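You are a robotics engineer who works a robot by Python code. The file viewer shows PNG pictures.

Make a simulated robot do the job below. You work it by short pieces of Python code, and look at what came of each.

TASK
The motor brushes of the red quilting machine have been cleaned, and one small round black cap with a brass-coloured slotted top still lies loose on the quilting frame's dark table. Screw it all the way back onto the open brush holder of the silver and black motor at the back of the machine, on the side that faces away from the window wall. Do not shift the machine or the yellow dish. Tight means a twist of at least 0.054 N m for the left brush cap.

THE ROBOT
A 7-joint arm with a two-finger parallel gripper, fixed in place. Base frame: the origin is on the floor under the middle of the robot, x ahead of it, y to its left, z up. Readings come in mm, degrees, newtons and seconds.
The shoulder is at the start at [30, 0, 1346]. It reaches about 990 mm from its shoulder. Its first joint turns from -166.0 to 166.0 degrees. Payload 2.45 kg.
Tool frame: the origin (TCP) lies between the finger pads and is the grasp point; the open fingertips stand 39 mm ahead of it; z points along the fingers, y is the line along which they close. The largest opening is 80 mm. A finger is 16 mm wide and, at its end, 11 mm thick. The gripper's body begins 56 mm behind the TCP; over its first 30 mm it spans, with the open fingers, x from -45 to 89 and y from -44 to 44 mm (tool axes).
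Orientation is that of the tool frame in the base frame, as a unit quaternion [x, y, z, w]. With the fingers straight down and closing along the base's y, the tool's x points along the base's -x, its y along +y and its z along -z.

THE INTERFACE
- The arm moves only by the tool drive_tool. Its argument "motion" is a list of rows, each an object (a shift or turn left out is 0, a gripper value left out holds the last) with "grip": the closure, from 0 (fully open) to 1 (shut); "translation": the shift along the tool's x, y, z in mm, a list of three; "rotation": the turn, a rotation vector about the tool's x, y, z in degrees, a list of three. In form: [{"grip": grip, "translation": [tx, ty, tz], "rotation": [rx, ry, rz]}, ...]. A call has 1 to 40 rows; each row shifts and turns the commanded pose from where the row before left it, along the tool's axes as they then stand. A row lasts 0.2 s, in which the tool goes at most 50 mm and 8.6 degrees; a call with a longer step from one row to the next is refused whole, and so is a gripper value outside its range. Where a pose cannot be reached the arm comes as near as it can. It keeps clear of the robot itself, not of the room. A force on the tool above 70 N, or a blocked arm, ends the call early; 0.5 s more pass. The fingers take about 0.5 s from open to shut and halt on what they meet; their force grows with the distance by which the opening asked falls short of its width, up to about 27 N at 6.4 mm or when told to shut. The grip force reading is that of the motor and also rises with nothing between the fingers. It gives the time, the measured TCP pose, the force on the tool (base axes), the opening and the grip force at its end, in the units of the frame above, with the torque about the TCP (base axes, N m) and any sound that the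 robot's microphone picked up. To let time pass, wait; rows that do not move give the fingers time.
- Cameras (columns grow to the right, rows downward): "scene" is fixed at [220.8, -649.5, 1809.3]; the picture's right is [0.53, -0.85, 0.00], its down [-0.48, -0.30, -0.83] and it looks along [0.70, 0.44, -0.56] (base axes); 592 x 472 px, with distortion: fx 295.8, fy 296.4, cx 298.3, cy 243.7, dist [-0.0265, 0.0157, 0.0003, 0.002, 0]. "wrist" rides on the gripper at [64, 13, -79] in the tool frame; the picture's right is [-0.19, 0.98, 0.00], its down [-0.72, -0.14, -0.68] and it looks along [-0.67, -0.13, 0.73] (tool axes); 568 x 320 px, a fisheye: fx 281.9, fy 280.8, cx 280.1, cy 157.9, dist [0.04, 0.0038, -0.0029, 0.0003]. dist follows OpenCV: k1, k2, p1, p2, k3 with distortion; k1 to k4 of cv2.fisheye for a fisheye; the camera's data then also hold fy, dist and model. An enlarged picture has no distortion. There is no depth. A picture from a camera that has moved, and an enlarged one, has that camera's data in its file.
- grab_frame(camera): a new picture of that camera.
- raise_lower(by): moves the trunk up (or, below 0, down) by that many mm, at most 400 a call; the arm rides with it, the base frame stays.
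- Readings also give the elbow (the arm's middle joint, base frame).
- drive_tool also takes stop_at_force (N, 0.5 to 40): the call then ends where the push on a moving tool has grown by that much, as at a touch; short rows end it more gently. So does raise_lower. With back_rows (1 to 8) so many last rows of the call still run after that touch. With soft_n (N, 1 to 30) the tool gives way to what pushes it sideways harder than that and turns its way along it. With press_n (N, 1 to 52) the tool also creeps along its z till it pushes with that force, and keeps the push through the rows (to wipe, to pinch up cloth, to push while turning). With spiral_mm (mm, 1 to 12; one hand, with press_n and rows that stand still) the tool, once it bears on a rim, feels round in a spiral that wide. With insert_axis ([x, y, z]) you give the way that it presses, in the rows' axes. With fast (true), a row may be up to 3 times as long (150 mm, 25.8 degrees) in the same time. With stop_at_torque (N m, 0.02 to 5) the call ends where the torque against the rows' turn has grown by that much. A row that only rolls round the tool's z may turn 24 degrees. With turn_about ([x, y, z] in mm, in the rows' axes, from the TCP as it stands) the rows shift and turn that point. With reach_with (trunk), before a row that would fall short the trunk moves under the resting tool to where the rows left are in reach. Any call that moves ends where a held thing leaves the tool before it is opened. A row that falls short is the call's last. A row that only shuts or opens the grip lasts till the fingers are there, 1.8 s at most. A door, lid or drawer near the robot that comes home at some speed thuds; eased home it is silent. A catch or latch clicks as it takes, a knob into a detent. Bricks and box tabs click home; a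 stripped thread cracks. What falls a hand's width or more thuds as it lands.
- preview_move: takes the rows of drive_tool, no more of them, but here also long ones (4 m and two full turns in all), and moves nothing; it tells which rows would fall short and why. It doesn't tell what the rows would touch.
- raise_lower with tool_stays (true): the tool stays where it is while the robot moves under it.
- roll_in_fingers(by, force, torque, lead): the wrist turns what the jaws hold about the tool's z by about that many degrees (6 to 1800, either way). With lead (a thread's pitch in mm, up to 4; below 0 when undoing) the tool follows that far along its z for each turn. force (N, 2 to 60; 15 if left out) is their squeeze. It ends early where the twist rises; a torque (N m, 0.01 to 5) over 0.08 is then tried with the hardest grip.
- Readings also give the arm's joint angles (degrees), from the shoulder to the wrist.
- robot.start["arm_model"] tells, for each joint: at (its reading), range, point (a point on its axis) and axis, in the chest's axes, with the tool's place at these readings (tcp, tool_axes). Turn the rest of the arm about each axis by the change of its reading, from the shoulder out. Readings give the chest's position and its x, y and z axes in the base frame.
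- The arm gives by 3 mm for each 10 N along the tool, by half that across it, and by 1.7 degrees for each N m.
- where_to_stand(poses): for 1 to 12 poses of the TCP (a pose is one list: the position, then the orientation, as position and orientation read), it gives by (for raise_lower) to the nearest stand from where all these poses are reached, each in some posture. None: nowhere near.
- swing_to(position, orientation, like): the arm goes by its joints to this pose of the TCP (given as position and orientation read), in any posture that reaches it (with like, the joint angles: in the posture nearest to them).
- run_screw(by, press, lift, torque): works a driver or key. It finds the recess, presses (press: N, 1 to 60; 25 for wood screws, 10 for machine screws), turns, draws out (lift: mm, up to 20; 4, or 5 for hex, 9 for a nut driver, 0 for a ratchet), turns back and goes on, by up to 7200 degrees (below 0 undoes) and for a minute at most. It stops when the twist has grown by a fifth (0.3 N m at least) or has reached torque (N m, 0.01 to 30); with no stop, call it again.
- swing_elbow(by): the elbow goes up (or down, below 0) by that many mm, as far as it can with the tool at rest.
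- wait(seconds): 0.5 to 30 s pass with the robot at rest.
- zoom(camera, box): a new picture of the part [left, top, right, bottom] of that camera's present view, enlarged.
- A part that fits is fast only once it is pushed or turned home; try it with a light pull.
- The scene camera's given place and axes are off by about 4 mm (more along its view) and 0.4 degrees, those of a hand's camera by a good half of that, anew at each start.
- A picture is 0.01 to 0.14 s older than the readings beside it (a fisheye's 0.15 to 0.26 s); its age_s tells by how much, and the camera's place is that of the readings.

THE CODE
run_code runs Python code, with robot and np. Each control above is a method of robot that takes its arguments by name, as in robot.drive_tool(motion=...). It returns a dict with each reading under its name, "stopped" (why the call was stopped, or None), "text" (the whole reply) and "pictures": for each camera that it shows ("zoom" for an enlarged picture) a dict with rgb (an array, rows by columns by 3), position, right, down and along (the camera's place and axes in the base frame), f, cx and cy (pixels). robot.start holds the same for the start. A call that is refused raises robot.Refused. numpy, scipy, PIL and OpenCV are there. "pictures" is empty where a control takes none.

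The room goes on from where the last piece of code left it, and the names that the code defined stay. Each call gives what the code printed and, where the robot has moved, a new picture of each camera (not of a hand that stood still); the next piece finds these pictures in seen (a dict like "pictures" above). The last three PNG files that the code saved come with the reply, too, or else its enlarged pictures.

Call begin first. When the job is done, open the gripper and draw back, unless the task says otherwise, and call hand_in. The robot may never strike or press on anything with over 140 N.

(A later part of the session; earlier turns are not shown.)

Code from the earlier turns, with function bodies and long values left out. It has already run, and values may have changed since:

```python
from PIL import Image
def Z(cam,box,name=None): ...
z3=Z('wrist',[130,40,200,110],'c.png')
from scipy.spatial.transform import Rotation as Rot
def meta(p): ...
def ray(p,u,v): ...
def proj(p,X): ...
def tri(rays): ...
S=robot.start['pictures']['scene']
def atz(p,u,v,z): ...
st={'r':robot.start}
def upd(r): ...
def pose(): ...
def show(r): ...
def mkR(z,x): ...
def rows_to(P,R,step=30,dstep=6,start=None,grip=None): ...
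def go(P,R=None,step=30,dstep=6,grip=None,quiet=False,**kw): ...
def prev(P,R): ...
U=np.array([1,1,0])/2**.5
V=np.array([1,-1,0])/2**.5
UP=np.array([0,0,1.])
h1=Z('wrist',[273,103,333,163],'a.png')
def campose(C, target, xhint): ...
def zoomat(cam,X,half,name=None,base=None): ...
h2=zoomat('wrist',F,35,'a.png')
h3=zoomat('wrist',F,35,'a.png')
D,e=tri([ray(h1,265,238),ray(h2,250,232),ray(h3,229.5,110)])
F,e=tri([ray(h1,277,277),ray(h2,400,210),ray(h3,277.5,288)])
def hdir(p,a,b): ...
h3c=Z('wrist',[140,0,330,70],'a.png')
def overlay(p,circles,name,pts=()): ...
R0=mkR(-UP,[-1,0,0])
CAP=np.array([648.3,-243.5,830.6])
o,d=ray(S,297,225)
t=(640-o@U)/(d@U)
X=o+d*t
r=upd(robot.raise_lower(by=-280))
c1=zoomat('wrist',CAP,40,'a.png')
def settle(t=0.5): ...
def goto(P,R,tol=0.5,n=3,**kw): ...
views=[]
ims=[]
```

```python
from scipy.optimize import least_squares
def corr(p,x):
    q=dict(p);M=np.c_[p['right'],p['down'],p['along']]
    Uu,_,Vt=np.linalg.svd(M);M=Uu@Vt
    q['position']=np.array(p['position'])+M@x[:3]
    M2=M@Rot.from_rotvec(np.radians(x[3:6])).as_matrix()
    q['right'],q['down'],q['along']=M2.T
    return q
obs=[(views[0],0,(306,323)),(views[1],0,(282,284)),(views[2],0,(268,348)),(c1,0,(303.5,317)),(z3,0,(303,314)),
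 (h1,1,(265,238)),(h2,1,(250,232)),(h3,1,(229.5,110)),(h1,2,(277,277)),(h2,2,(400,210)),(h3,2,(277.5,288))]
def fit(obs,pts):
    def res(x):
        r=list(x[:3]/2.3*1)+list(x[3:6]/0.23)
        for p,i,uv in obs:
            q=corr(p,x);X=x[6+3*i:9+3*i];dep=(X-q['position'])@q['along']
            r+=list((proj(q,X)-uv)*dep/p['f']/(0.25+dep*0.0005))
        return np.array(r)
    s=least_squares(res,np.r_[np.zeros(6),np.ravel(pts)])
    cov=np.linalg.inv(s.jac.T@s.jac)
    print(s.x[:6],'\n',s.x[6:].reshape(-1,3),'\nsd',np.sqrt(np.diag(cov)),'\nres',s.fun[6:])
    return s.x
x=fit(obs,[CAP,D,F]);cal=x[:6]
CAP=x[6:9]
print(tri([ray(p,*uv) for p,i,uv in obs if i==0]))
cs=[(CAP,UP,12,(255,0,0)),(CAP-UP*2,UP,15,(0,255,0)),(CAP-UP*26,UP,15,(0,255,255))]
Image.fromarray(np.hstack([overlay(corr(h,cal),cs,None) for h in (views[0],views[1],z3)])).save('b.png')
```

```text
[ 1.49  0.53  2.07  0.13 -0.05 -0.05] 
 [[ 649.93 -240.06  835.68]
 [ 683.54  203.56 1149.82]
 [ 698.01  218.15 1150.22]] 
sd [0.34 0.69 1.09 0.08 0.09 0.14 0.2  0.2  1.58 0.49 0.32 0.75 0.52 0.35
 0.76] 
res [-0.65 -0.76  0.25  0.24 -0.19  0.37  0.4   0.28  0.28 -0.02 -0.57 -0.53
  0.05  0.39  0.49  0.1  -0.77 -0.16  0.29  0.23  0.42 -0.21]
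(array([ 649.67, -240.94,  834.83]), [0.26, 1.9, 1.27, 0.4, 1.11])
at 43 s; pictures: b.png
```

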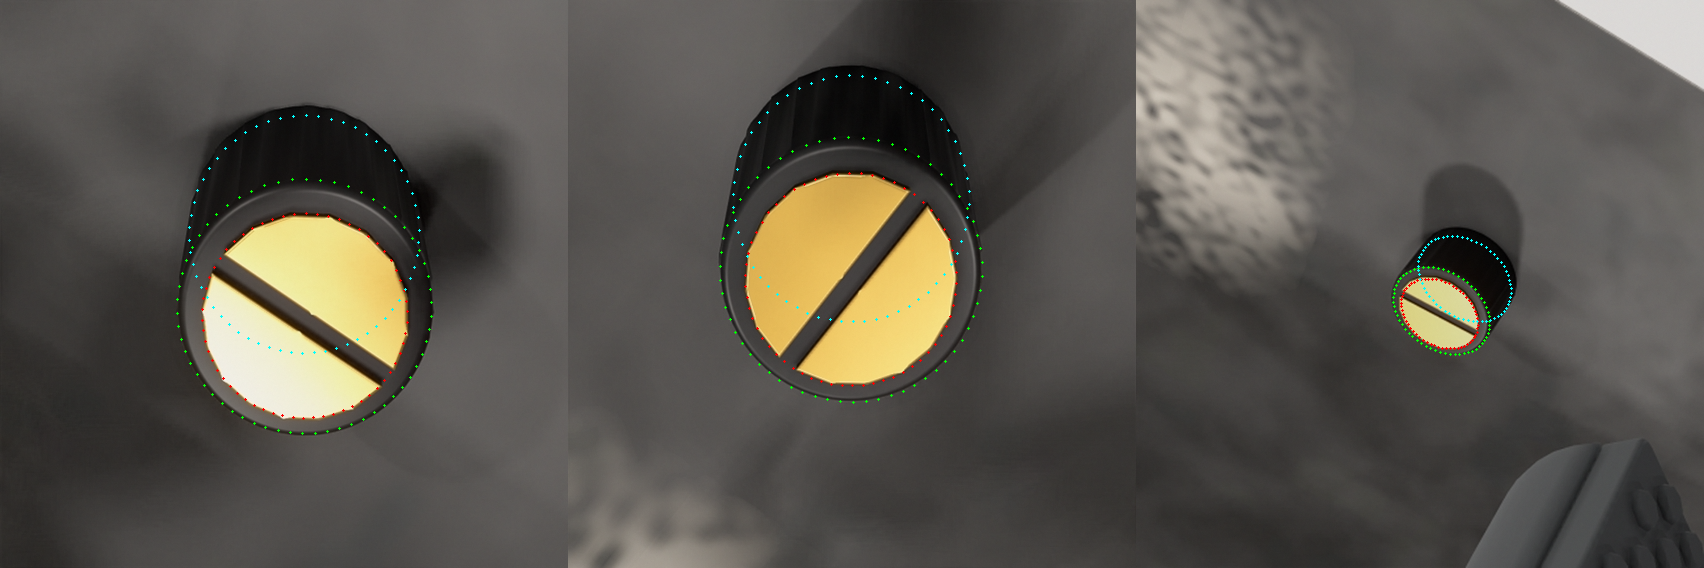

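```python
goto(np.array([650,-240,915.]),R0,dstep=8,n=0)
def grip(g,n=3):
    r=upd(robot.drive_tool(motion=[{'grip':g}]+[{}]*n));show(r);return r
def totool(p):
    P,R=pose();q=dict(p)
    q['position']=R.inv().apply(np.array(p['position'])-P)
    for k in ['right','down','along']: q[k]=R.inv().apply(p[k])
    return q
f0=totool(corr(Z('wrist',[150,30,430,310]),cal))
grip(0.62)
f1=totool(corr(Z('wrist',[190,20,390,220]),cal))
print(meta(f1))
def grid(f,w,name):
    pts=[[x,s*w/2,z] for x in(-8,8) for s in(-1,1) for z in (0,10,20,30,39,50)]
    return overlay(f,[],name,pts)
grid(f0,80,'a.png');grid(f1,st['r']['gripper_width'],'b.png');
```

```text
{'stopped': None, 'time_s': 46.3, 'position': [652.7, -239.3, 915.7], 'orientation': [-0.001, 1.0, -0.001, 0.001], 'wrist_force': [0.0, -0.1, 0.3], 'moment': [0.01, 0.0, 0.01], 'gripper_width': 80.1, 'finger_force': 0.1, 'joint angles': [-2.8, 57.5, -43.9, 74.6, 40.7, 63.6, -45.5], 'elbow': [386.2, -11.3, 1259.5]}
{'stopped': None, 'time_s': 47.9, 'position': [652.3, -239.0, 915.1], 'orientation': [-0.001, 1.0, -0.001, 0.0], 'wrist_force': [0.3, -0.5, -0.1], 'moment': [-0.02, 0.0, 0.0], 'gripper_width': 30.3, 'finger_force': 0.1, 'joint angles': [-2.8, 57.5, -43.9, 74.7, 40.7, 63.5, -45.5], 'elbow': [386.2, -11.3, 1259.5]}
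{'position': array([ 63.43,  13.19, -77.17]), 'right': array([-0.19,  0.98,  0.  ]), 'down': array([-0.72, -0.14, -0.68]), 'along': array([-0.67, -0.13,  0.73]), 'f': 712.7, 'cx': 253.2, 'cy': 398.1, 'age_s': 0.174}
at 48 s; pictures: scene, wrist, a.png, b.png
```

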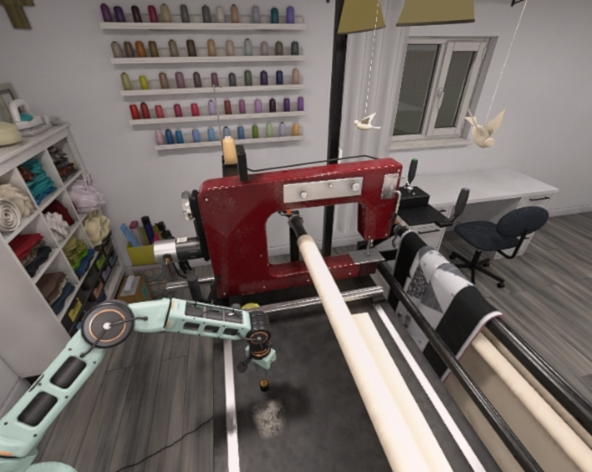

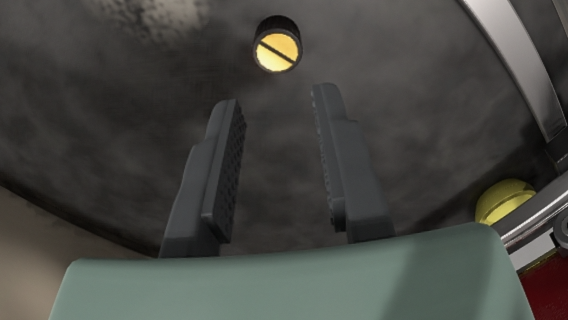

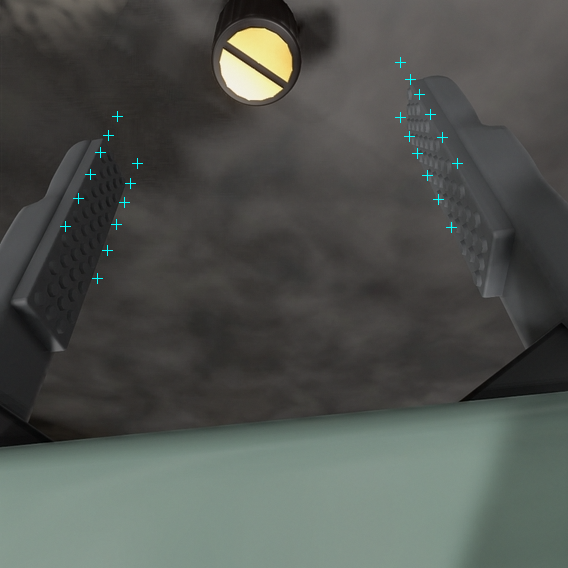

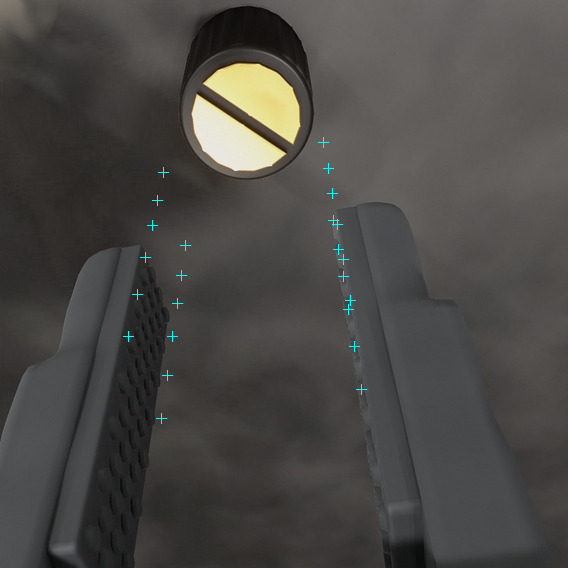

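```python
grip(0.45)
def nudge(dw,rot=(0,0,0),n=1,quiet=False,wait=0.5,**kw):
    R=pose()[1]
    t=(R.inv().apply(dw)/n).tolist()
    r=upd(robot.drive_tool(motion=[{'translation':t,'rotation':(np.array(rot)/n).tolist()}]*n,**kw))
    if r['stopped']: print('STOPPED',r['stopped']);show(r)
    if wait: r=settle(wait)
    if not quiet: show(r)
    return r
nudge(np.array([650,-240,872])-pose()[0],n=4)
g1=corr(Z('wrist',[200,20,380,200]),cal)
P,R=pose()
print('cap in tool',R.inv().apply(CAP-P))
cs=[(CAP,UP,12,(255,0,0)),(CAP-UP*2,UP,15,(0,255,0)),(CAP-UP*30,UP,15,(0,255,255))]
w=st['r']['gripper_width']
overlay(g1,cs,'a.png',[P+R.apply([8,s*w/2,z]) for s in(-1,1) for z in (20,25,30)]);
```

```text
{'stopped': None, 'time_s': 49.3, 'position': [651.9, -241.1, 915.9], 'orientation': [-0.001, 1.0, -0.001, 0.0], 'wrist_force': [-1.9, -0.5, -0.8], 'moment': [0.02, 0.0, -0.02], 'gripper_width': 44.1, 'finger_force': 0.1, 'joint angles': [-2.8, 57.6, -43.9, 74.6, 40.7, 63.6, -45.4], 'elbow': [386.2, -11.3, 1259.5]}
{'stopped': None, 'time_s': 51.2, 'position': [647.8, -239.1, 871.2], 'orientation': [-0.001, 1.0, -0.001, 0.0], 'wrist_force': [-1.8, 0.1, -0.7], 'moment': [0.0, 0.01, 0.03], 'gripper_width': 44.1, 'finger_force': 0.2, 'joint angles': [-2.6, 60.5, -42.6, 76.2, 43.0, 59.6, -47.0], 'elbow': [397.8, -9.4, 1243.3]}
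cap in tool [-2.13 -0.9  35.52]
at 51 s; pictures: scene, wrist, a.png
```

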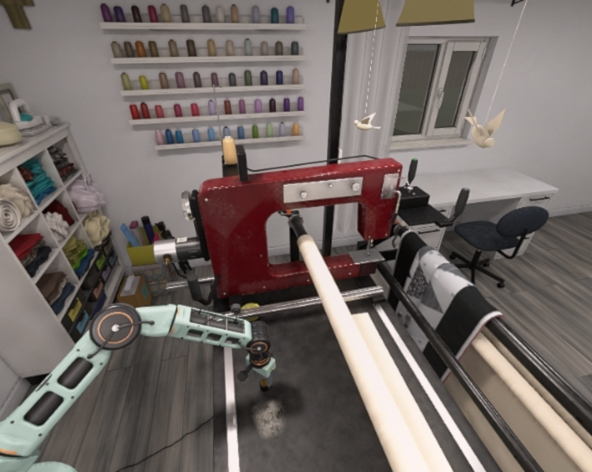

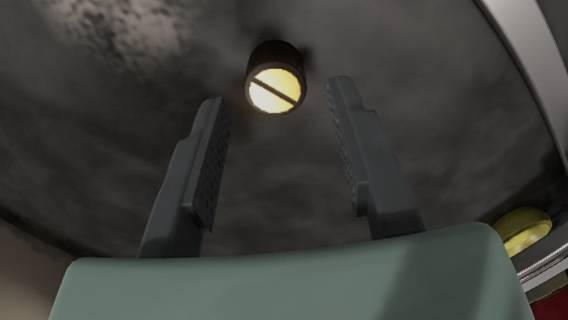

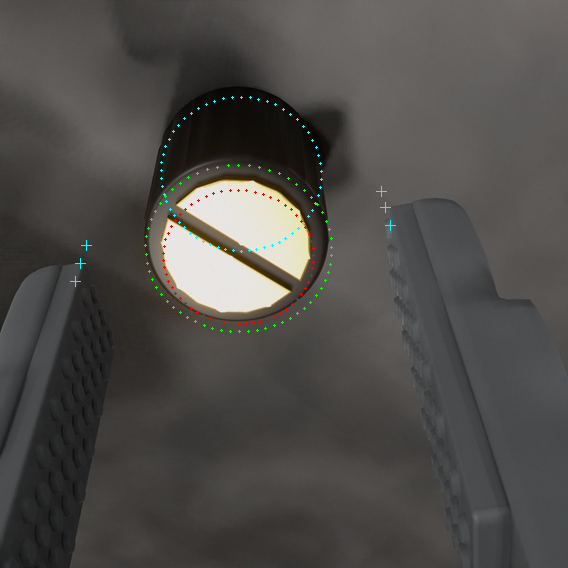

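```python
print(meta(totool(g1)))
for i in range(3):
    r=settle();p=robot.grab_frame(camera='wrist')['pictures']['wrist']
    print(r['position'],r['orientation'],r['joint angles'],p['position'],r['wrist_force'],r['moment'])
print(r['text'])
np.set_printoptions(precision=4)
for c in views+[g1]:
    pass
for c in views:
    P,R=c['tcp'];print(R.inv().apply(c['position']-P),R.inv().apply(c['along']),R.inv().apply(c['right']))
np.set_printoptions(precision=2)
```

```text
{'position': array([ 61.62,  14.07, -77.67]), 'right': array([-0.2 ,  0.98,  0.  ]), 'down': array([-0.72, -0.14, -0.68]), 'along': array([-0.67, -0.13,  0.73]), 'f': 798.1, 'cx': 250.5, 'cy': 441.1, 'age_s': 0.168}
[647.8, -239.1, 871.2] [-0.001, 1.0, -0.001, 0.0] [-2.6, 60.5, -42.6, 76.2, 43.0, 59.6, -47.0] [ 584.1 -226.1  950.1] [0.0, -0.2, -0.2] [0.01, -0.04, 0.0]
[647.8, -239.1, 871.2] [-0.001, 1.0, -0.001, 0.0] [-2.6, 60.5, -42.6, 76.2, 43.0, 59.6, -47.0] [ 584.1 -226.1  950.1] [0.6, 0.5, -0.5] [0.01, -0.02, -0.03]
[647.8, -239.1, 871.2] [-0.001, 1.0, -0.001, 0.0] [-2.6, 60.5, -42.6, 76.2, 43.0, 59.6, -47.0] [ 584.1 -226.1  950.1] [-0.5, 0.4, 0.8] [-0.02, 0.01, 0.0]
time_s: 52.8
position: [647.8, -239.1, 871.2]
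orientation: [-0.001, 1.0, -0.001, 0.0]
wrist_force: [-0.5, 0.4, 0.8]
mean force: [-0.08, 0.02, -0.06]
moment: [-0.02, 0.01, 0.0]
gripper_width: 44.1
finger_force: 0.0
joint angles: [-2.6, 60.5, -42.6, 76.2, 43.0, 59.6, -47.0]
elbow: [397.8, -9.4, 1243.3]
trunk travel left (down, up): [-95.0, 445.0]
chest position: [0.9, -0.7, 1065.8]
chest axes: [[1.0, 0.0, -0.0004], [0.0, 1.0, 0.0], [0.0004, 0.0, 1.0]]
[ 66.3572  14.4762 -78.5951] [-0.67   -0.1318  0.7306] [-0.1921  0.9814  0.0009]
[ 63.6202  12.1386 -77.7928] [-0.6699 -0.132   0.7307] [-0.1949  0.9809 -0.0015]
[ 62.9046  12.5083 -79.5098] [-0.6685 -0.1323  0.7319] [-0.1924  0.9813  0.0018]
at 53 s; pictures: scene, wrist
```

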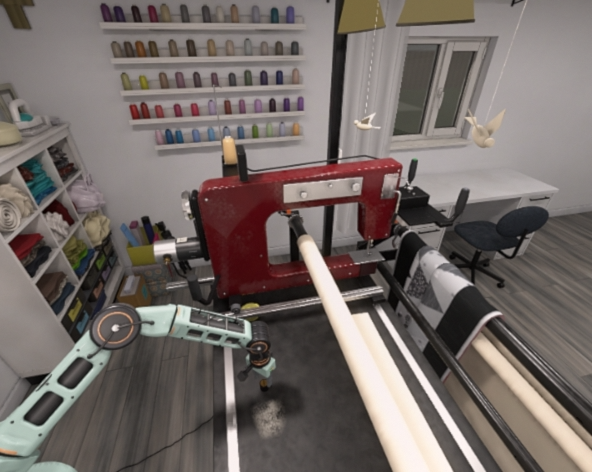

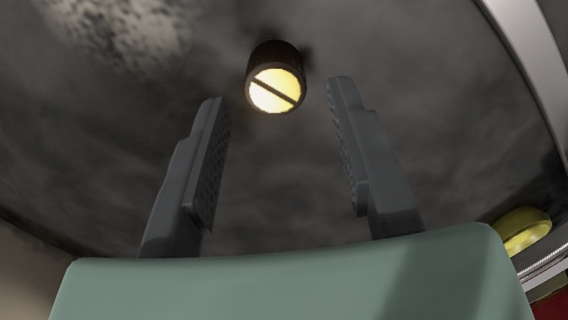

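```python
r=nudge(np.array([0,0,-28.]),n=3)
r=nudge(np.array([0,0,-18.]),n=18,stop_at_force=2.5)
g2=Z('wrist',[200,50,380,230],'a.png')
```

```text
{'stopped': None, 'time_s': 54.4, 'position': [648.3, -240.5, 843.8], 'orientation': [-0.001, 1.0, -0.001, 0.0], 'wrist_force': [-1.3, 0.4, 0.7], 'moment': [0.0, 0.03, -0.01], 'gripper_width': 44.1, 'finger_force': 0.0, 'joint angles': [-1.7, 62.6, -41.1, 76.1, 43.7, 57.3, -47.5], 'elbow': [402.9, -14.3, 1225.6]}
STOPPED stopped in row 18: the force on the tool changed by as much as was asked; the commanded pose now lies on the row's line, as far along as the tool got
{'stopped': "stopped in row 18: the force on the tool changed by as much as was asked; the commanded pose now lies on the row's line, as far along as the tool got", 'time_s': 58.8, 'position': [649.8, -238.9, 826.9], 'orientation': [-0.001, 1.0, 0.0, 0.0], 'wrist_force': [-0.6, 0.0, 1.0], 'moment': [0.03, -0.02, 0.0], 'gripper_width': 43.7, 'finger_force': 0.1, 'joint angles': [-1.3, 63.9, -40.1, 75.7, 44.1, 56.1, -47.5], 'elbow': [409.6, -16.1, 1215.0]}
{'stopped': None, 'time_s': 59.3, 'position': [649.8, -238.9, 826.9], 'orientation': [-0.001, 1.0, 0.0, 0.0], 'wrist_force': [-1.1, 0.2, 0.9], 'moment': [0.06, 0.01, 0.01], 'gripper_width': 43.7, 'finger_force': 0.0, 'joint angles': [-1.3, 63.9, -40.1, 75.7, 44.1, 56.1, -47.5], 'elbow': [409.6, -16.1, 1215.0]}
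at 59 s; pictures: scene, wrist, a.png
```

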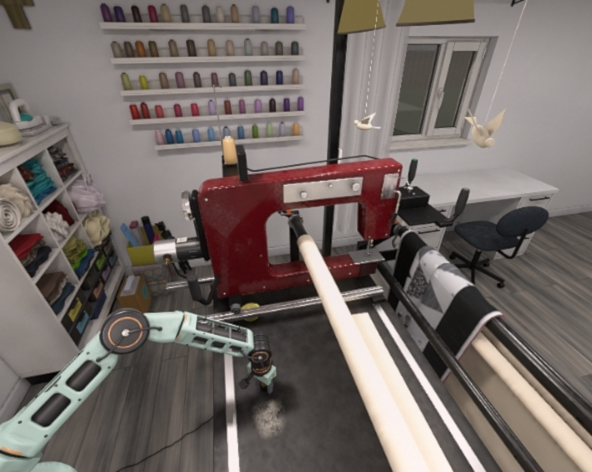

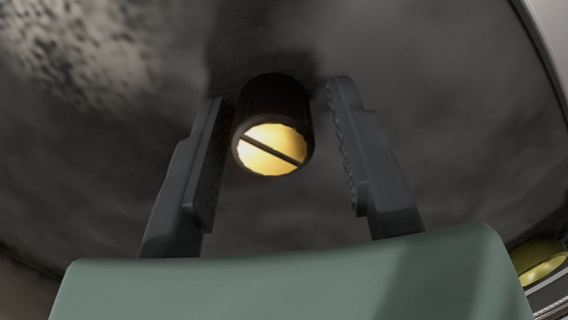

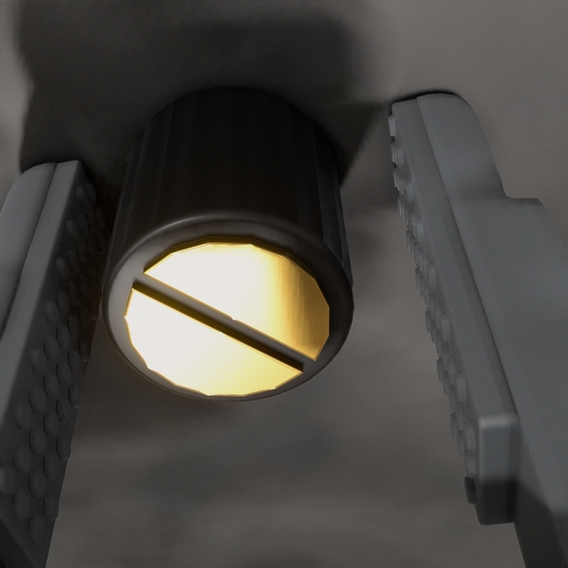

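```python
nudge(np.array([0,0,5.]),n=1)
def roll(a,step=12,wait=0.5,**kw):
    n=int(np.ceil(abs(a)/step))
    r=upd(robot.drive_tool(motion=[{'rotation':[0,0,a/n]}]*n,**kw))
    if r['stopped']: print('STOPPED',r['stopped'])
    if wait: r=settle(wait)
    show(r);return r
rv=[]
box=[225,85,325,185]
rv.append(Z('wrist',box))
roll(90);rv.append(Z('wrist',box))
roll(-180);rv.append(Z('wrist',box))
roll(90);rv.append(Z('wrist',box))
Image.fromarray(np.vstack([np.hstack([c['rgb'] for c in rv[:2]]),np.hstack([c['rgb'] for c in rv[2:]])])).save('a.png')
for c in rv: print(meta(c))
```

```text
{'stopped': None, 'time_s': 60.5, 'position': [649.9, -239.0, 832.8], 'orientation': [-0.001, 1.0, -0.001, 0.0], 'wrist_force': [0.7, -0.1, -0.3], 'moment': [0.01, -0.04, 0.0], 'gripper_width': 44.0, 'finger_force': 0.1, 'joint angles': [-1.4, 63.4, -40.3, 75.8, 43.8, 56.5, -47.3], 'elbow': [407.5, -15.1, 1218.6]}
{'stopped': None, 'time_s': 63.1, 'position': [649.8, -240.0, 834.1], 'orientation': [0.706, 0.708, -0.001, -0.001], 'wrist_force': [-0.3, -0.1, 0.0], 'moment': [0.01, 0.01, 0.02], 'gripper_width': 44.0, 'finger_force': 0.0, 'joint angles': [-7.3, 69.4, -53.8, 75.5, 57.5, 63.6, 36.4], 'elbow': [418.7, 17.3, 1186.7]}
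{'stopped': None, 'time_s': 67.1, 'position': [649.0, -239.2, 831.7], 'orientation': [0.707, -0.707, 0.0, 0.0], 'wrist_force': [0.0, -0.4, 0.4], 'moment': [0.0, 0.0, 0.01], 'gripper_width': 44.0, 'finger_force': 0.1, 'joint angles': [7.9, 58.3, -22.6, 76.2, 24.9, 50.3, -126.7], 'elbow': [389.0, -64.3, 1250.1]}
{'stopped': None, 'time_s': 69.8, 'position': [649.4, -240.0, 832.2], 'orientation': [0.0, 1.0, 0.001, -0.001], 'wrist_force': [0.1, -0.6, 0.0], 'moment': [0.01, 0.01, 0.0], 'gripper_width': 44.0, 'finger_force': 0.0, 'joint angles': [-1.2, 63.5, -40.0, 75.5, 43.5, 56.7, -47.0], 'elbow': [408.5, -20.2, 1217.0]}
{'position': array([ 584.6, -225.7,  911.7]), 'right': array([ 0.19,  0.98, -0.  ]), 'down': array([ 0.72, -0.14,  0.68]), 'along': array([ 0.67, -0.13, -0.73]), 'f': 1552.3, 'cx': 313.3, 'cy': 415.9, 'age_s': 0.166}
{'position': array([ 662.6, -174.8,  913.6]), 'right': array([ 0.98, -0.19, -0.  ]), 'down': array([-0.14, -0.72,  0.68]), 'along': array([-0.13, -0.67, -0.73]), 'f': 1552.3, 'cx': 313.3, 'cy': 415.9, 'age_s': 0.161}
{'position': array([ 634.6, -302.1,  912.4]), 'right': array([-0.98,  0.19, -0.  ]), 'down': array([0.14, 0.72, 0.68]), 'along': array([ 0.13,  0.67, -0.73]), 'f': 1552.3, 'cx': 313.3, 'cy': 415.9, 'age_s': 0.17}
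{'position': array([ 585.9, -226.3,  913.5]), 'right': array([0.19, 0.98, 0.  ]), 'down': array([ 0.72, -0.14,  0.68]), 'along': array([ 0.66, -0.13, -0.74]), 'f': 1552.3, 'cx': 313.3, 'cy': 415.9, 'age_s': 0.165}
at 70 s; pictures: scene, wrist, a.png
```

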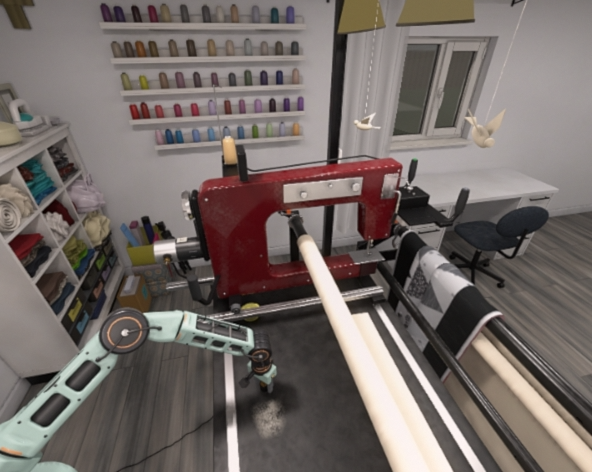

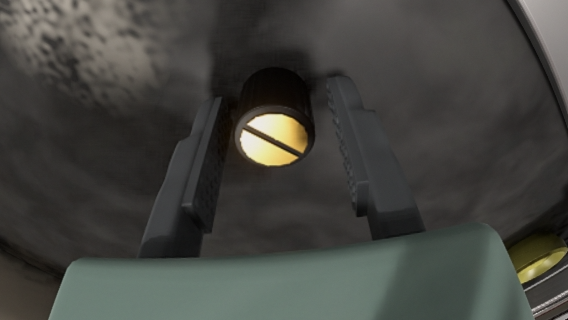

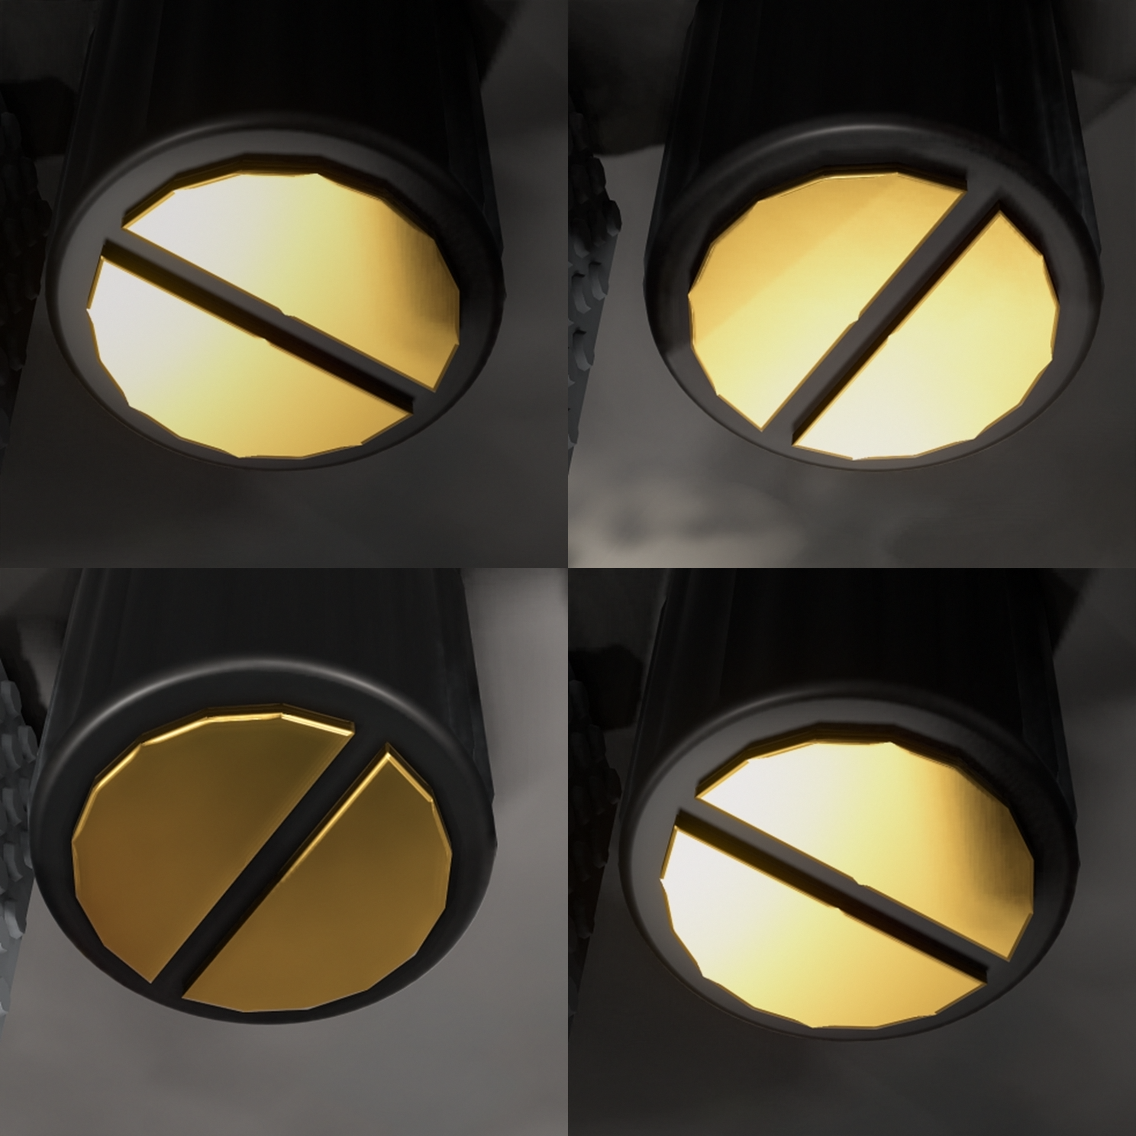

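```python
upd(robot.drive_tool(motion=[{'translation':[-1.0,-0.4,0]},{},{}]));settle()
a=Z('wrist',box)
grip(0.58);
grip(0.66);
r=grip(1.0);r=settle();print(r['text'])
b=Z('wrist',box)
Image.fromarray(np.hstack([a['rgb'],b['rgb']])).save('a.png')
gA=Z('wrist',[200,40,380,220],'b.png')
```

```text
{'stopped': None, 'time_s': 72.4, 'position': [650.2, -238.7, 832.9], 'orientation': [0.0, 1.0, 0.001, -0.002], 'wrist_force': [0.3, 0.6, -0.8], 'moment': [-0.02, -0.01, 0.02], 'gripper_width': 34.1, 'finger_force': 0.0, 'joint angles': [-1.1, 63.5, -40.0, 75.3, 43.4, 56.8, -46.9], 'elbow': [406.8, -17.6, 1218.0]}
{'stopped': None, 'time_s': 73.8, 'position': [650.0, -238.9, 833.2], 'orientation': [0.0, 1.0, -0.002, 0.0], 'wrist_force': [0.0, 0.3, -0.8], 'moment': [0.0, 0.01, -0.04], 'gripper_width': 31.1, 'finger_force': 12.8, 'joint angles': [-1.3, 63.4, -40.1, 75.7, 43.4, 56.3, -46.9], 'elbow': [407.4, -14.8, 1218.3]}
{'stopped': None, 'time_s': 75.2, 'position': [650.4, -238.9, 832.6], 'orientation': [0.0, 1.0, -0.002, -0.001], 'wrist_force': [0.1, 0.1, 0.0], 'moment': [0.0, -0.02, -0.01], 'gripper_width': 31.1, 'finger_force': 26.3, 'joint angles': [-1.3, 63.5, -40.1, 75.6, 43.4, 56.3, -46.9], 'elbow': [408.1, -14.7, 1218.1]}
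time_s: 75.7
position: [650.4, -238.9, 832.7]
orientation: [0.0, 1.0, -0.002, -0.001]
wrist_force: [0.3, -0.4, -0.6]
mean force: [-0.32, -0.02, -0.11]
moment: [0.0, -0.02, 0.01]
gripper_width: 31.1
finger_force: 25.9
joint angles: [-1.3, 63.5, -40.1, 75.6, 43.4, 56.3, -46.9]
elbow: [408.1, -14.7, 1218.1]
trunk travel left (down, up): [-94.0, 446.0]
chest position: [-0.0, 0.4, 1063.7]
chest axes: [[1.0, 0.0, -0.0004], [0.0, 1.0, 0.0], [0.0004, 0.0, 1.0]]
at 76 s; pictures: scene, wrist, a.png, b.png
```

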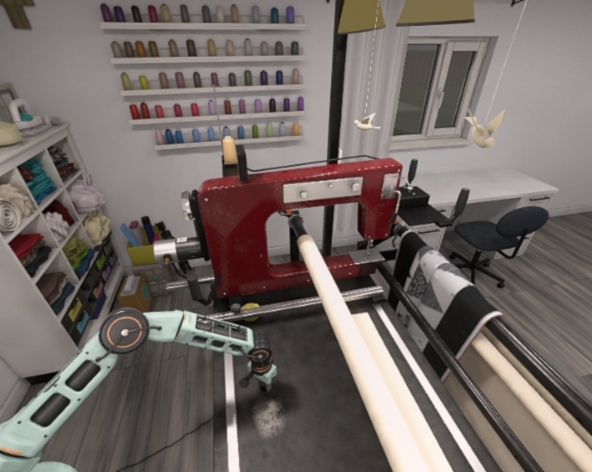

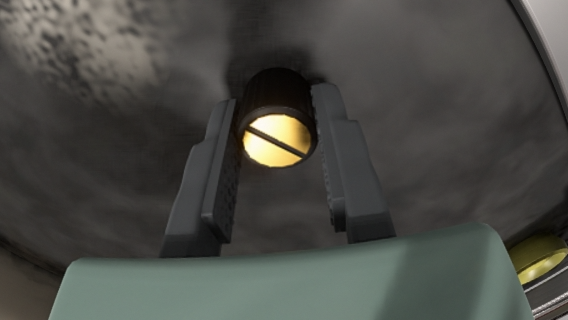

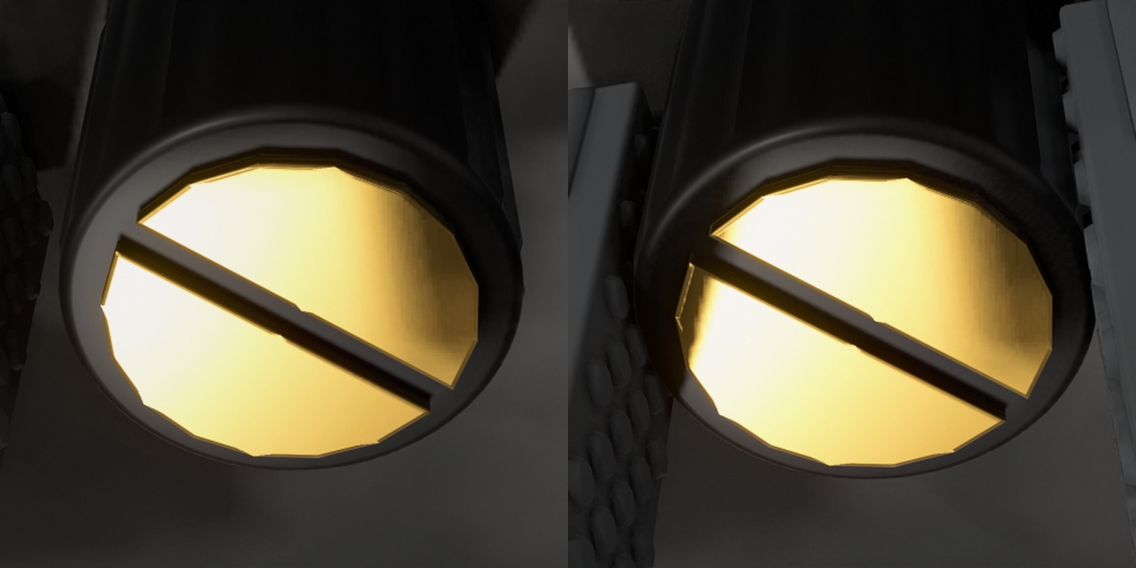

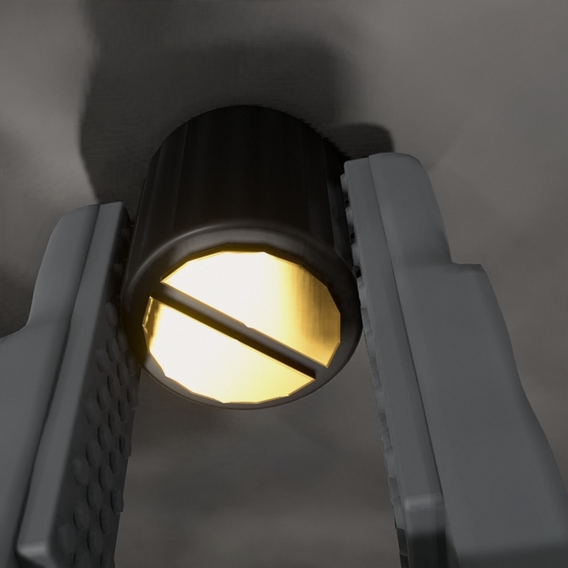

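```python
nudge(np.array([0,0,20.]),n=3,quiet=True,wait=0)
nudge(np.array([0,0,130.]),n=5)
b2=Z('wrist',box,'a.png')
go([540,-160,1040],R0)
r=upd(robot.raise_lower(by=110));show(r)
Rin=mkR(U,-UP)
prev(U*400+V*339+UP*1150,Rin)
```

```text
{'stopped': None, 'time_s': 78.8, 'position': [650.9, -241.4, 983.5], 'orientation': [0.001, 1.0, 0.0, -0.002], 'wrist_force': [0.2, -0.1, 0.2], 'moment': [0.0, 0.03, 0.02], 'gripper_width': 31.1, 'finger_force': 25.9, 'joint angles': [-3.1, 52.9, -45.8, 72.4, 37.5, 69.8, -43.6], 'elbow': [369.4, -8.4, 1289.0]}
{'stopped': None, 'time_s': 80.2, 'position': [541.0, -159.7, 1037.4], 'orientation': [0.001, 1.0, -0.001, 0.002], 'wrist_force': [-0.4, -0.4, 0.6], 'moment': [-0.03, 0.03, 0.04], 'gripper_width': 31.1, 'finger_force': 25.9, 'joint angles': [-21.5, 34.0, -53.8, 100.0, 30.8, 61.8, -42.6], 'elbow': [270.0, 58.9, 1391.4]}
{'stopped': None, 'time_s': 82.0, 'position': [540.1, -158.6, 1148.5], 'orientation': [0.001, 1.0, 0.0, 0.001], 'wrist_force': [0.2, 0.0, 0.1], 'moment': [0.01, 0.05, 0.01], 'gripper_width': 31.1, 'finger_force': 26.4, 'joint angles': [-21.5, 34.2, -53.8, 99.9, 31.0, 61.9, -42.6], 'elbow': [272.7, 60.1, 1496.0]}
every row is in reach
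at 82 s; pictures: scene, wrist, a.png
```

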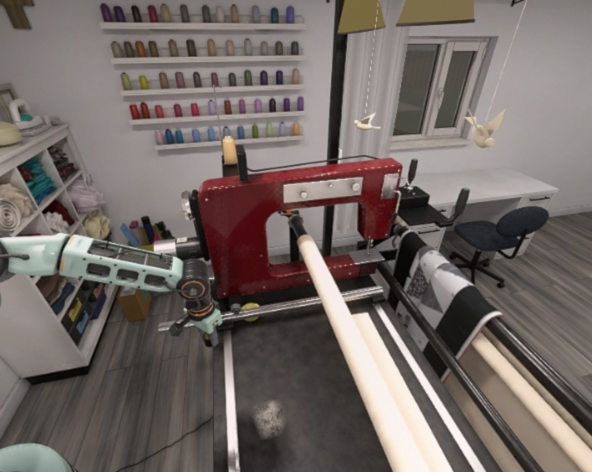

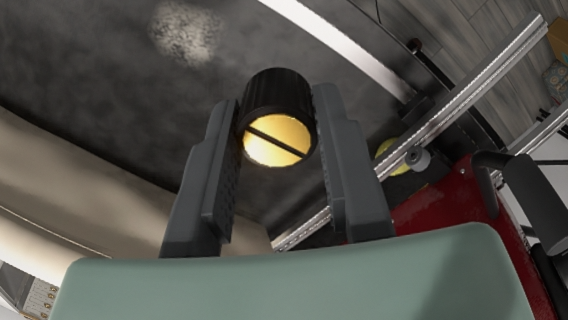

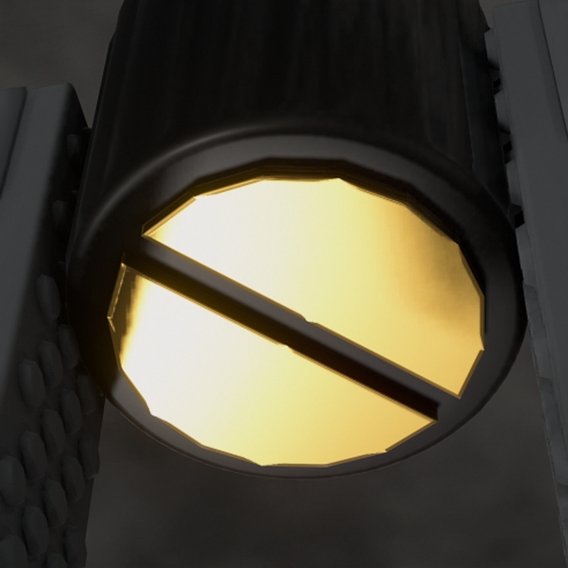

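```python
a_=np.radians(45.1);U=np.array([np.cos(a_),np.sin(a_),0]);V=np.array([np.sin(a_),-np.cos(a_),0])
F=np.array([698.2,217.8,1150.1]);D=F-U*20.7
Rin=mkR(U,-UP)
go(F-U*210,Rin,step=20,dstep=5)
settle()
go(F-U*120,Rin,step=15)
r=settle();print(r['text'])
```

```text
{'stopped': None, 'time_s': 86.5, 'position': [549.7, 68.7, 1150.5], 'orientation': [-0.274, 0.651, 0.272, 0.654], 'wrist_force': [0.6, 0.0, -0.2], 'moment': [-0.01, -0.03, 0.01], 'gripper_width': 31.1, 'finger_force': 26.8, 'joint angles': [-4.6, 32.9, -18.3, 132.9, 125.0, 89.4, -161.9], 'elbow': [284.6, 7.7, 1496.9]}
{'stopped': None, 'time_s': 88.9, 'position': [611.7, 131.3, 1149.0], 'orientation': [-0.27, 0.655, 0.274, 0.651], 'wrist_force': [0.2, 0.5, 0.0], 'moment': [0.01, 0.0, 0.01], 'gripper_width': 31.1, 'finger_force': 26.5, 'joint angles': [-10.0, 35.9, -13.8, 123.5, 133.4, 80.8, -158.7], 'elbow': [295.8, 38.6, 1481.1]}
time_s: 89.4
position: [611.6, 131.8, 1149.1]
orientation: [-0.272, 0.653, 0.274, 0.652]
wrist_force: [-0.7, -0.4, 0.6]
mean force: [0.21, 0.32, -0.38]
moment: [0.01, 0.01, 0.04]
gripper_width: 31.1
finger_force: 26.2
joint angles: [-10.0, 36.0, -13.8, 123.4, 133.4, 80.9, -158.7]
elbow: [297.5, 38.8, 1479.9]
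trunk travel left (down, up): [-204.0, 336.0]
chest position: [0.7, 0.7, 1175.9]
chest axes: [[1.0, 0.0, -0.0003], [0.0, 1.0, -0.0001], [0.0003, 0.0001, 1.0]]
at 89 s; pictures: scene, wrist
```

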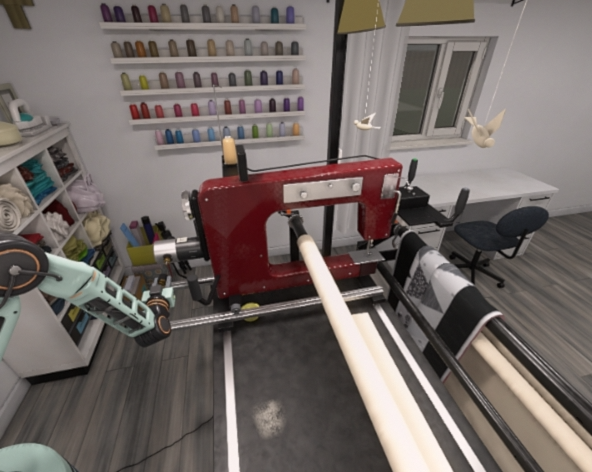

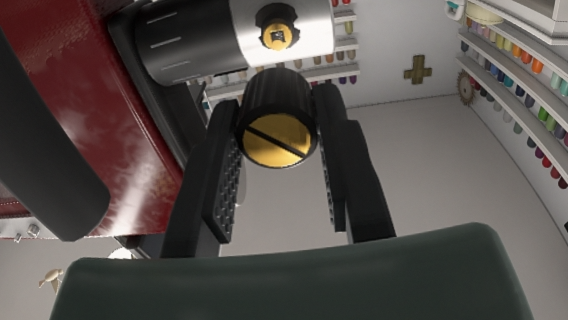

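```python
def step(t,rot=(0,0,0),n=1,wait=0.5,quiet=False,**kw):
    r=upd(robot.drive_tool(motion=[{'translation':(np.array(t,float)/n).tolist(),'rotation':(np.array(rot,float)/n).tolist()}]*n,**kw))
    if r['stopped']: print('STOPPED',r['stopped']);show(r)
    if wait: r=settle(wait)
    if not quiet: show(r)
    return r
step([0,0,30],n=4)
hb=[240,10,320,90]
hv=[]
def snap(bx):
    c=Z('wrist',bx);c['tcp']=pose();return c
hv.append(snap(hb))
roll(90);hv.append(snap(hb))
roll(90);hv.append(snap(hb))
cs=[(F,U,10.3,(255,0,0)),(D,U,3.9,(255,0,0))]
Image.fromarray(np.hstack([c['rgb'] for c in hv])).save('a.png')
Image.fromarray(np.hstack([overlay(corr(c,cal),cs,None) for c in hv])).save('b.png')
for c in hv: print(meta(c))
s2=Z('scene',[145,240,205,300],'c.png')
```

```text
{'stopped': None, 'time_s': 91.2, 'position': [634.0, 153.6, 1149.3], 'orientation': [-0.27, 0.654, 0.273, 0.652], 'wrist_force': [0.4, 0.1, -0.4], 'moment': [0.01, 0.0, -0.02], 'gripper_width': 31.1, 'finger_force': 26.2, 'joint angles': [-11.6, 37.3, -12.6, 119.7, 135.5, 77.9, -157.8], 'elbow': [301.1, 48.8, 1474.4]}
{'stopped': None, 'time_s': 93.9, 'position': [635.4, 154.5, 1150.8], 'orientation': [0.27, 0.654, 0.653, 0.27], 'wrist_force': [0.3, -0.9, 0.1], 'moment': [-0.04, -0.02, 0.03], 'gripper_width': 31.1, 'finger_force': 25.7, 'joint angles': [2.7, 36.6, 4.7, 119.7, 132.8, 71.2, -74.8], 'elbow': [302.1, -10.5, 1477.0]}
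{'stopped': None, 'time_s': 96.5, 'position': [635.6, 154.0, 1150.3], 'orientation': [0.653, 0.273, 0.653, -0.271], 'wrist_force': [0.0, 0.2, -0.5], 'moment': [0.0, 0.0, 0.0], 'gripper_width': 31.1, 'finger_force': 26.1, 'joint angles': [17.1, 38.8, 22.0, 119.7, 130.6, 64.1, 8.1], 'elbow': [305.3, -72.4, 1470.0]}
{'position': array([ 568.8,  107.3, 1086.8]), 'right': array([-0.69,  0.69,  0.2 ]), 'down': array([-0.38, -0.58,  0.72]), 'along': array([0.61, 0.42, 0.67]), 'f': 1713.4, 'cx': 284.6, 'cy': 989.6, 'age_s': 0.157, 'tcp': (array([ 634. ,  153.6, 1149.3]), Rotation.from_matrix(array([[-0.  , -0.71,  0.71],
                            [ 0.  ,  0.71,  0.71],
                            [-1.  ,  0.01, -0.  ]])))}
{'position': array([ 533.1,  143.9, 1163.6]), 'right': array([ 0.14, -0.14,  0.98]), 'down': array([ 0.03, -0.99, -0.14]), 'along': array([ 0.99,  0.05, -0.13]), 'f': 1713.4, 'cx': 284.6, 'cy': 989.6, 'age_s': 0.169, 'tcp': (array([ 635.4,  154.5, 1150.8]), Rotation.from_matrix(array([[-0.71,  0.  ,  0.71],
                            [ 0.71,  0.  ,  0.71],
                            [-0.  ,  1.  , -0.  ]])))}
{'position': array([ 587.3,   88.1, 1214.2]), 'right': array([ 0.69, -0.69, -0.19]), 'down': array([-0.58, -0.38, -0.72]), 'along': array([ 0.43,  0.61, -0.67]), 'f': 1713.4, 'cx': 284.6, 'cy': 989.6, 'age_s': 0.164, 'tcp': (array([ 635.6,  154. , 1150.3]), Rotation.from_matrix(array([[-0.  ,  0.71,  0.7 ],
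                            [ 0.  , -0.7 ,  0.71],
                            [ 1.  ,  0.  , -0.  ]])))}
at 96 s; pictures: scene, wrist, a.png, b.png, c.png
```

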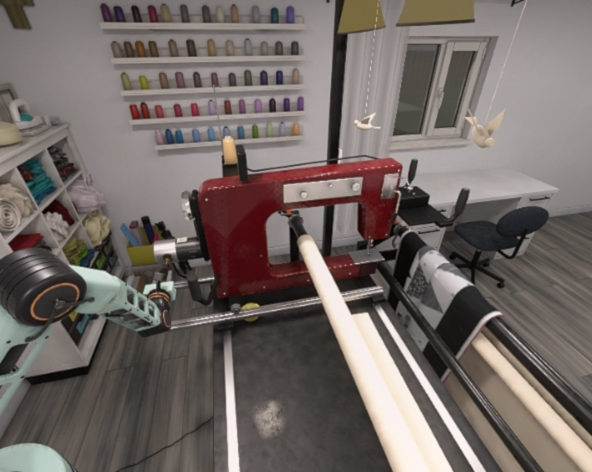

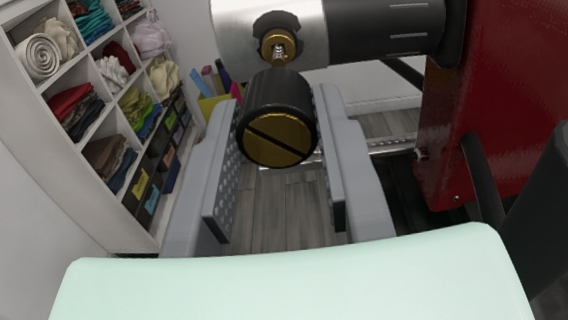

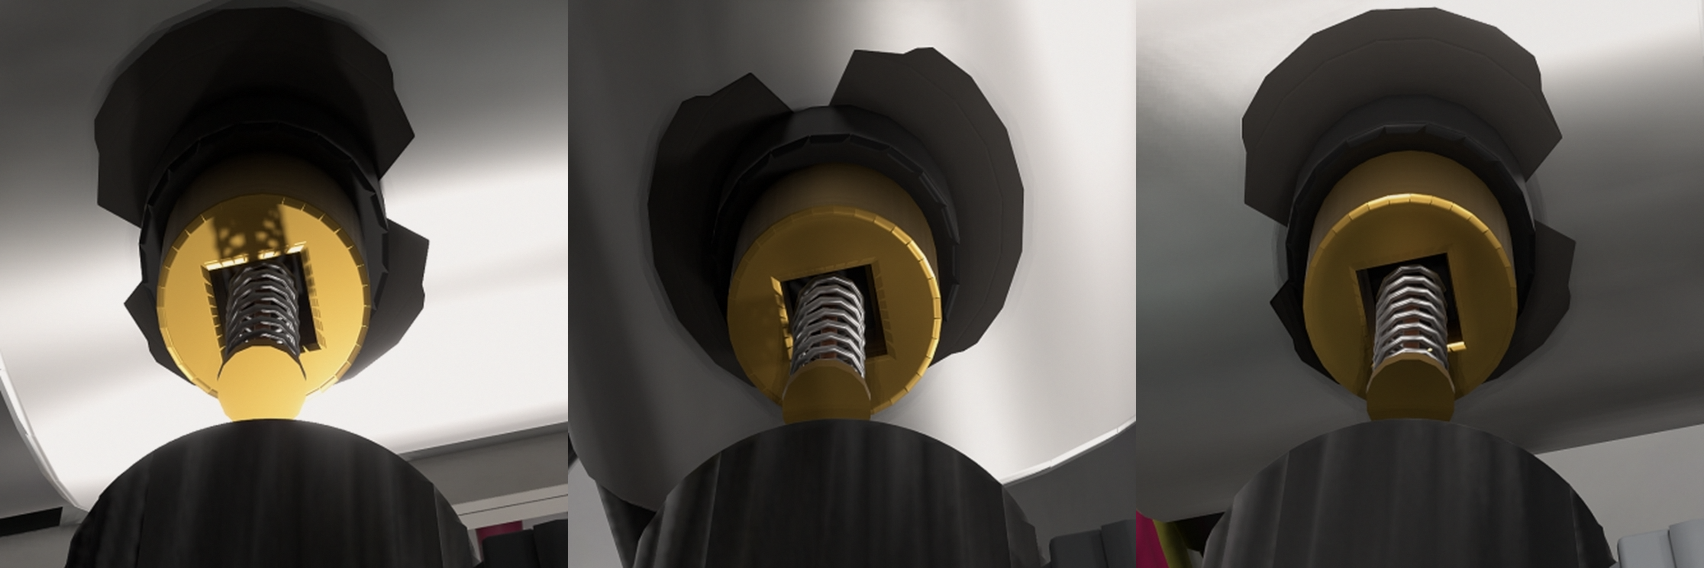

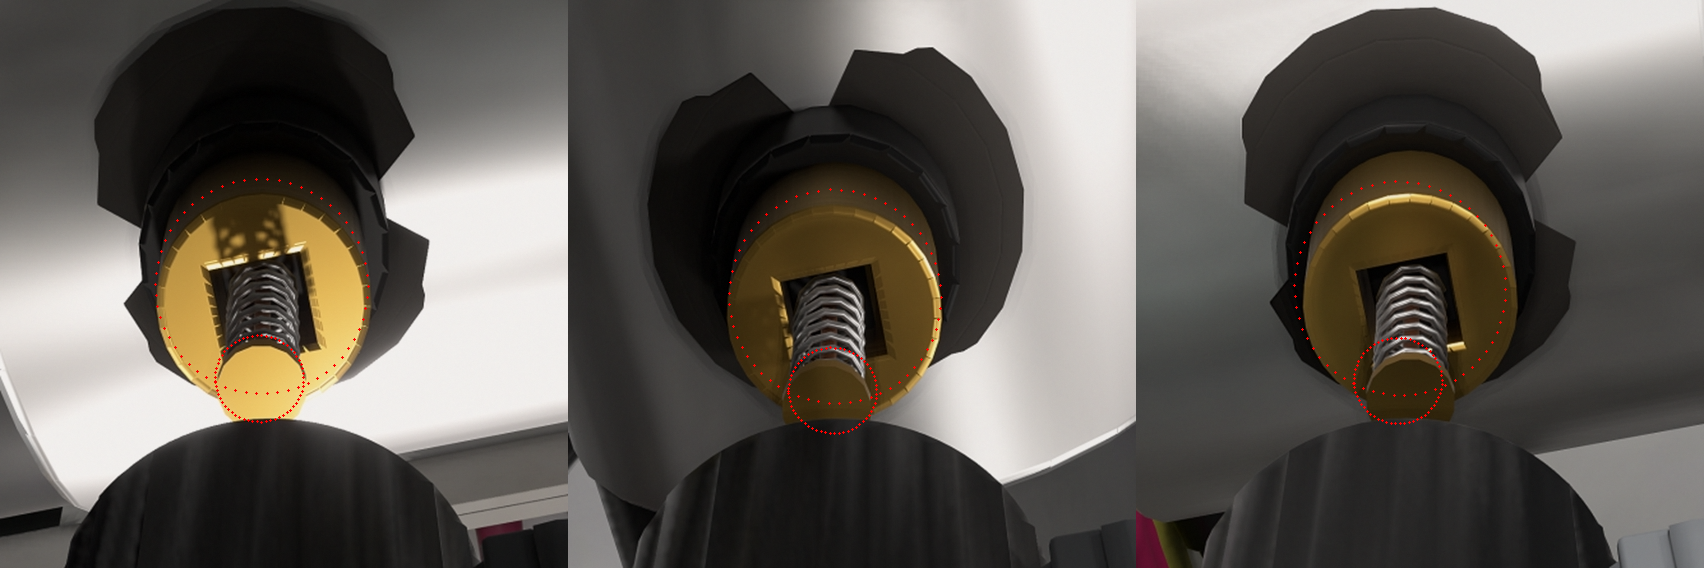

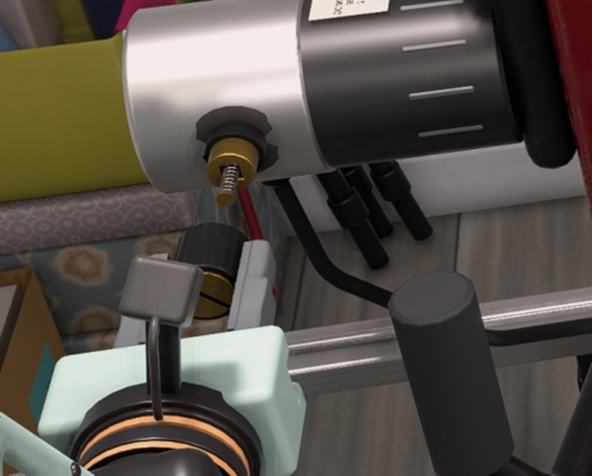

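```python
obs2=obs+[(hv[0],2,(263,301)),(hv[1],2,(267,313)),(hv[2],2,(275,301)),(hv[0],1,(262,391)),(hv[1],1,(259,402)),(hv[2],1,(274,394)),
  (g1raw,0,(237,247))] if False else obs+[(hv[0],2,(263,301)),(hv[1],2,(267,313)),(hv[2],2,(275,301)),(hv[0],1,(262,391)),(hv[1],1,(259,402)),(hv[2],1,(274,394)),
  (rv[0],0,(275,326)),(rv[1],0,(304,329)),(rv[2],0,(263,307)),(rv[3],0,(281,328))]
x=fit(obs2,[CAP,D,F]);cal2=x[:6];D2=x[9:12];F2=x[12:15]
roll(-180)
step([0,-0.6,28],n=5)
i0=snap([225,20,335,130]);Image.fromarray(i0['rgb']).save('a.png')
s2=Z('scene',[150,250,190,290],'c.png')
P,R=pose();print('F in tool',R.inv().apply(F2-P))
```

```text
[ 0.68  0.39 -0.11  0.12  0.02  0.16] 
 [[ 649.66 -240.26  833.48]
 [ 683.58  202.95 1149.66]
 [ 698.47  217.73 1149.96]] 
sd [0.16 0.27 0.58 0.06 0.05 0.1  0.14 0.13 0.35 0.26 0.21 0.17 0.3  0.24
 0.18] 
res [-0.31 -1.32  0.7   1.23  1.69 -0.47  0.07 -1.19  1.49  0.48 -1.6  -0.52
 -0.06  0.93  0.54  0.01 -2.14 -0.13  0.09  0.36  0.24  0.05 -0.1  -0.59
  0.78 -0.14 -1.37  0.54 -0.08 -1.59  1.58  0.41 -1.34  0.55  0.3   4.33
 -0.14 -0.85 -0.6  -0.42  0.12 -1.8 ]
{'stopped': None, 'time_s': 100.5, 'position': [634.2, 153.1, 1149.6], 'orientation': [-0.271, 0.654, 0.273, 0.651], 'wrist_force': [0.2, 0.3, 0.3], 'moment': [0.01, 0.04, 0.01], 'gripper_width': 31.1, 'finger_force': 26.0, 'joint angles': [-11.7, 37.3, -12.8, 119.6, 135.4, 77.9, -157.5], 'elbow': [300.7, 46.3, 1473.3]}
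{'stopped': None, 'time_s': 102.4, 'position': [654.2, 173.9, 1150.2], 'orientation': [-0.271, 0.655, 0.274, 0.651], 'wrist_force': [0.2, 0.0, -0.1], 'moment': [0.01, 0.01, 0.01], 'gripper_width': 31.1, 'finger_force': 26.1, 'joint angles': [-13.0, 38.8, -11.8, 115.8, 137.2, 75.3, -156.7], 'elbow': [307.9, 56.7, 1467.8]}
F in tool [ 0.02 -0.64 62.3 ]
at 102 s; pictures: scene, wrist, a.png, c.png
```

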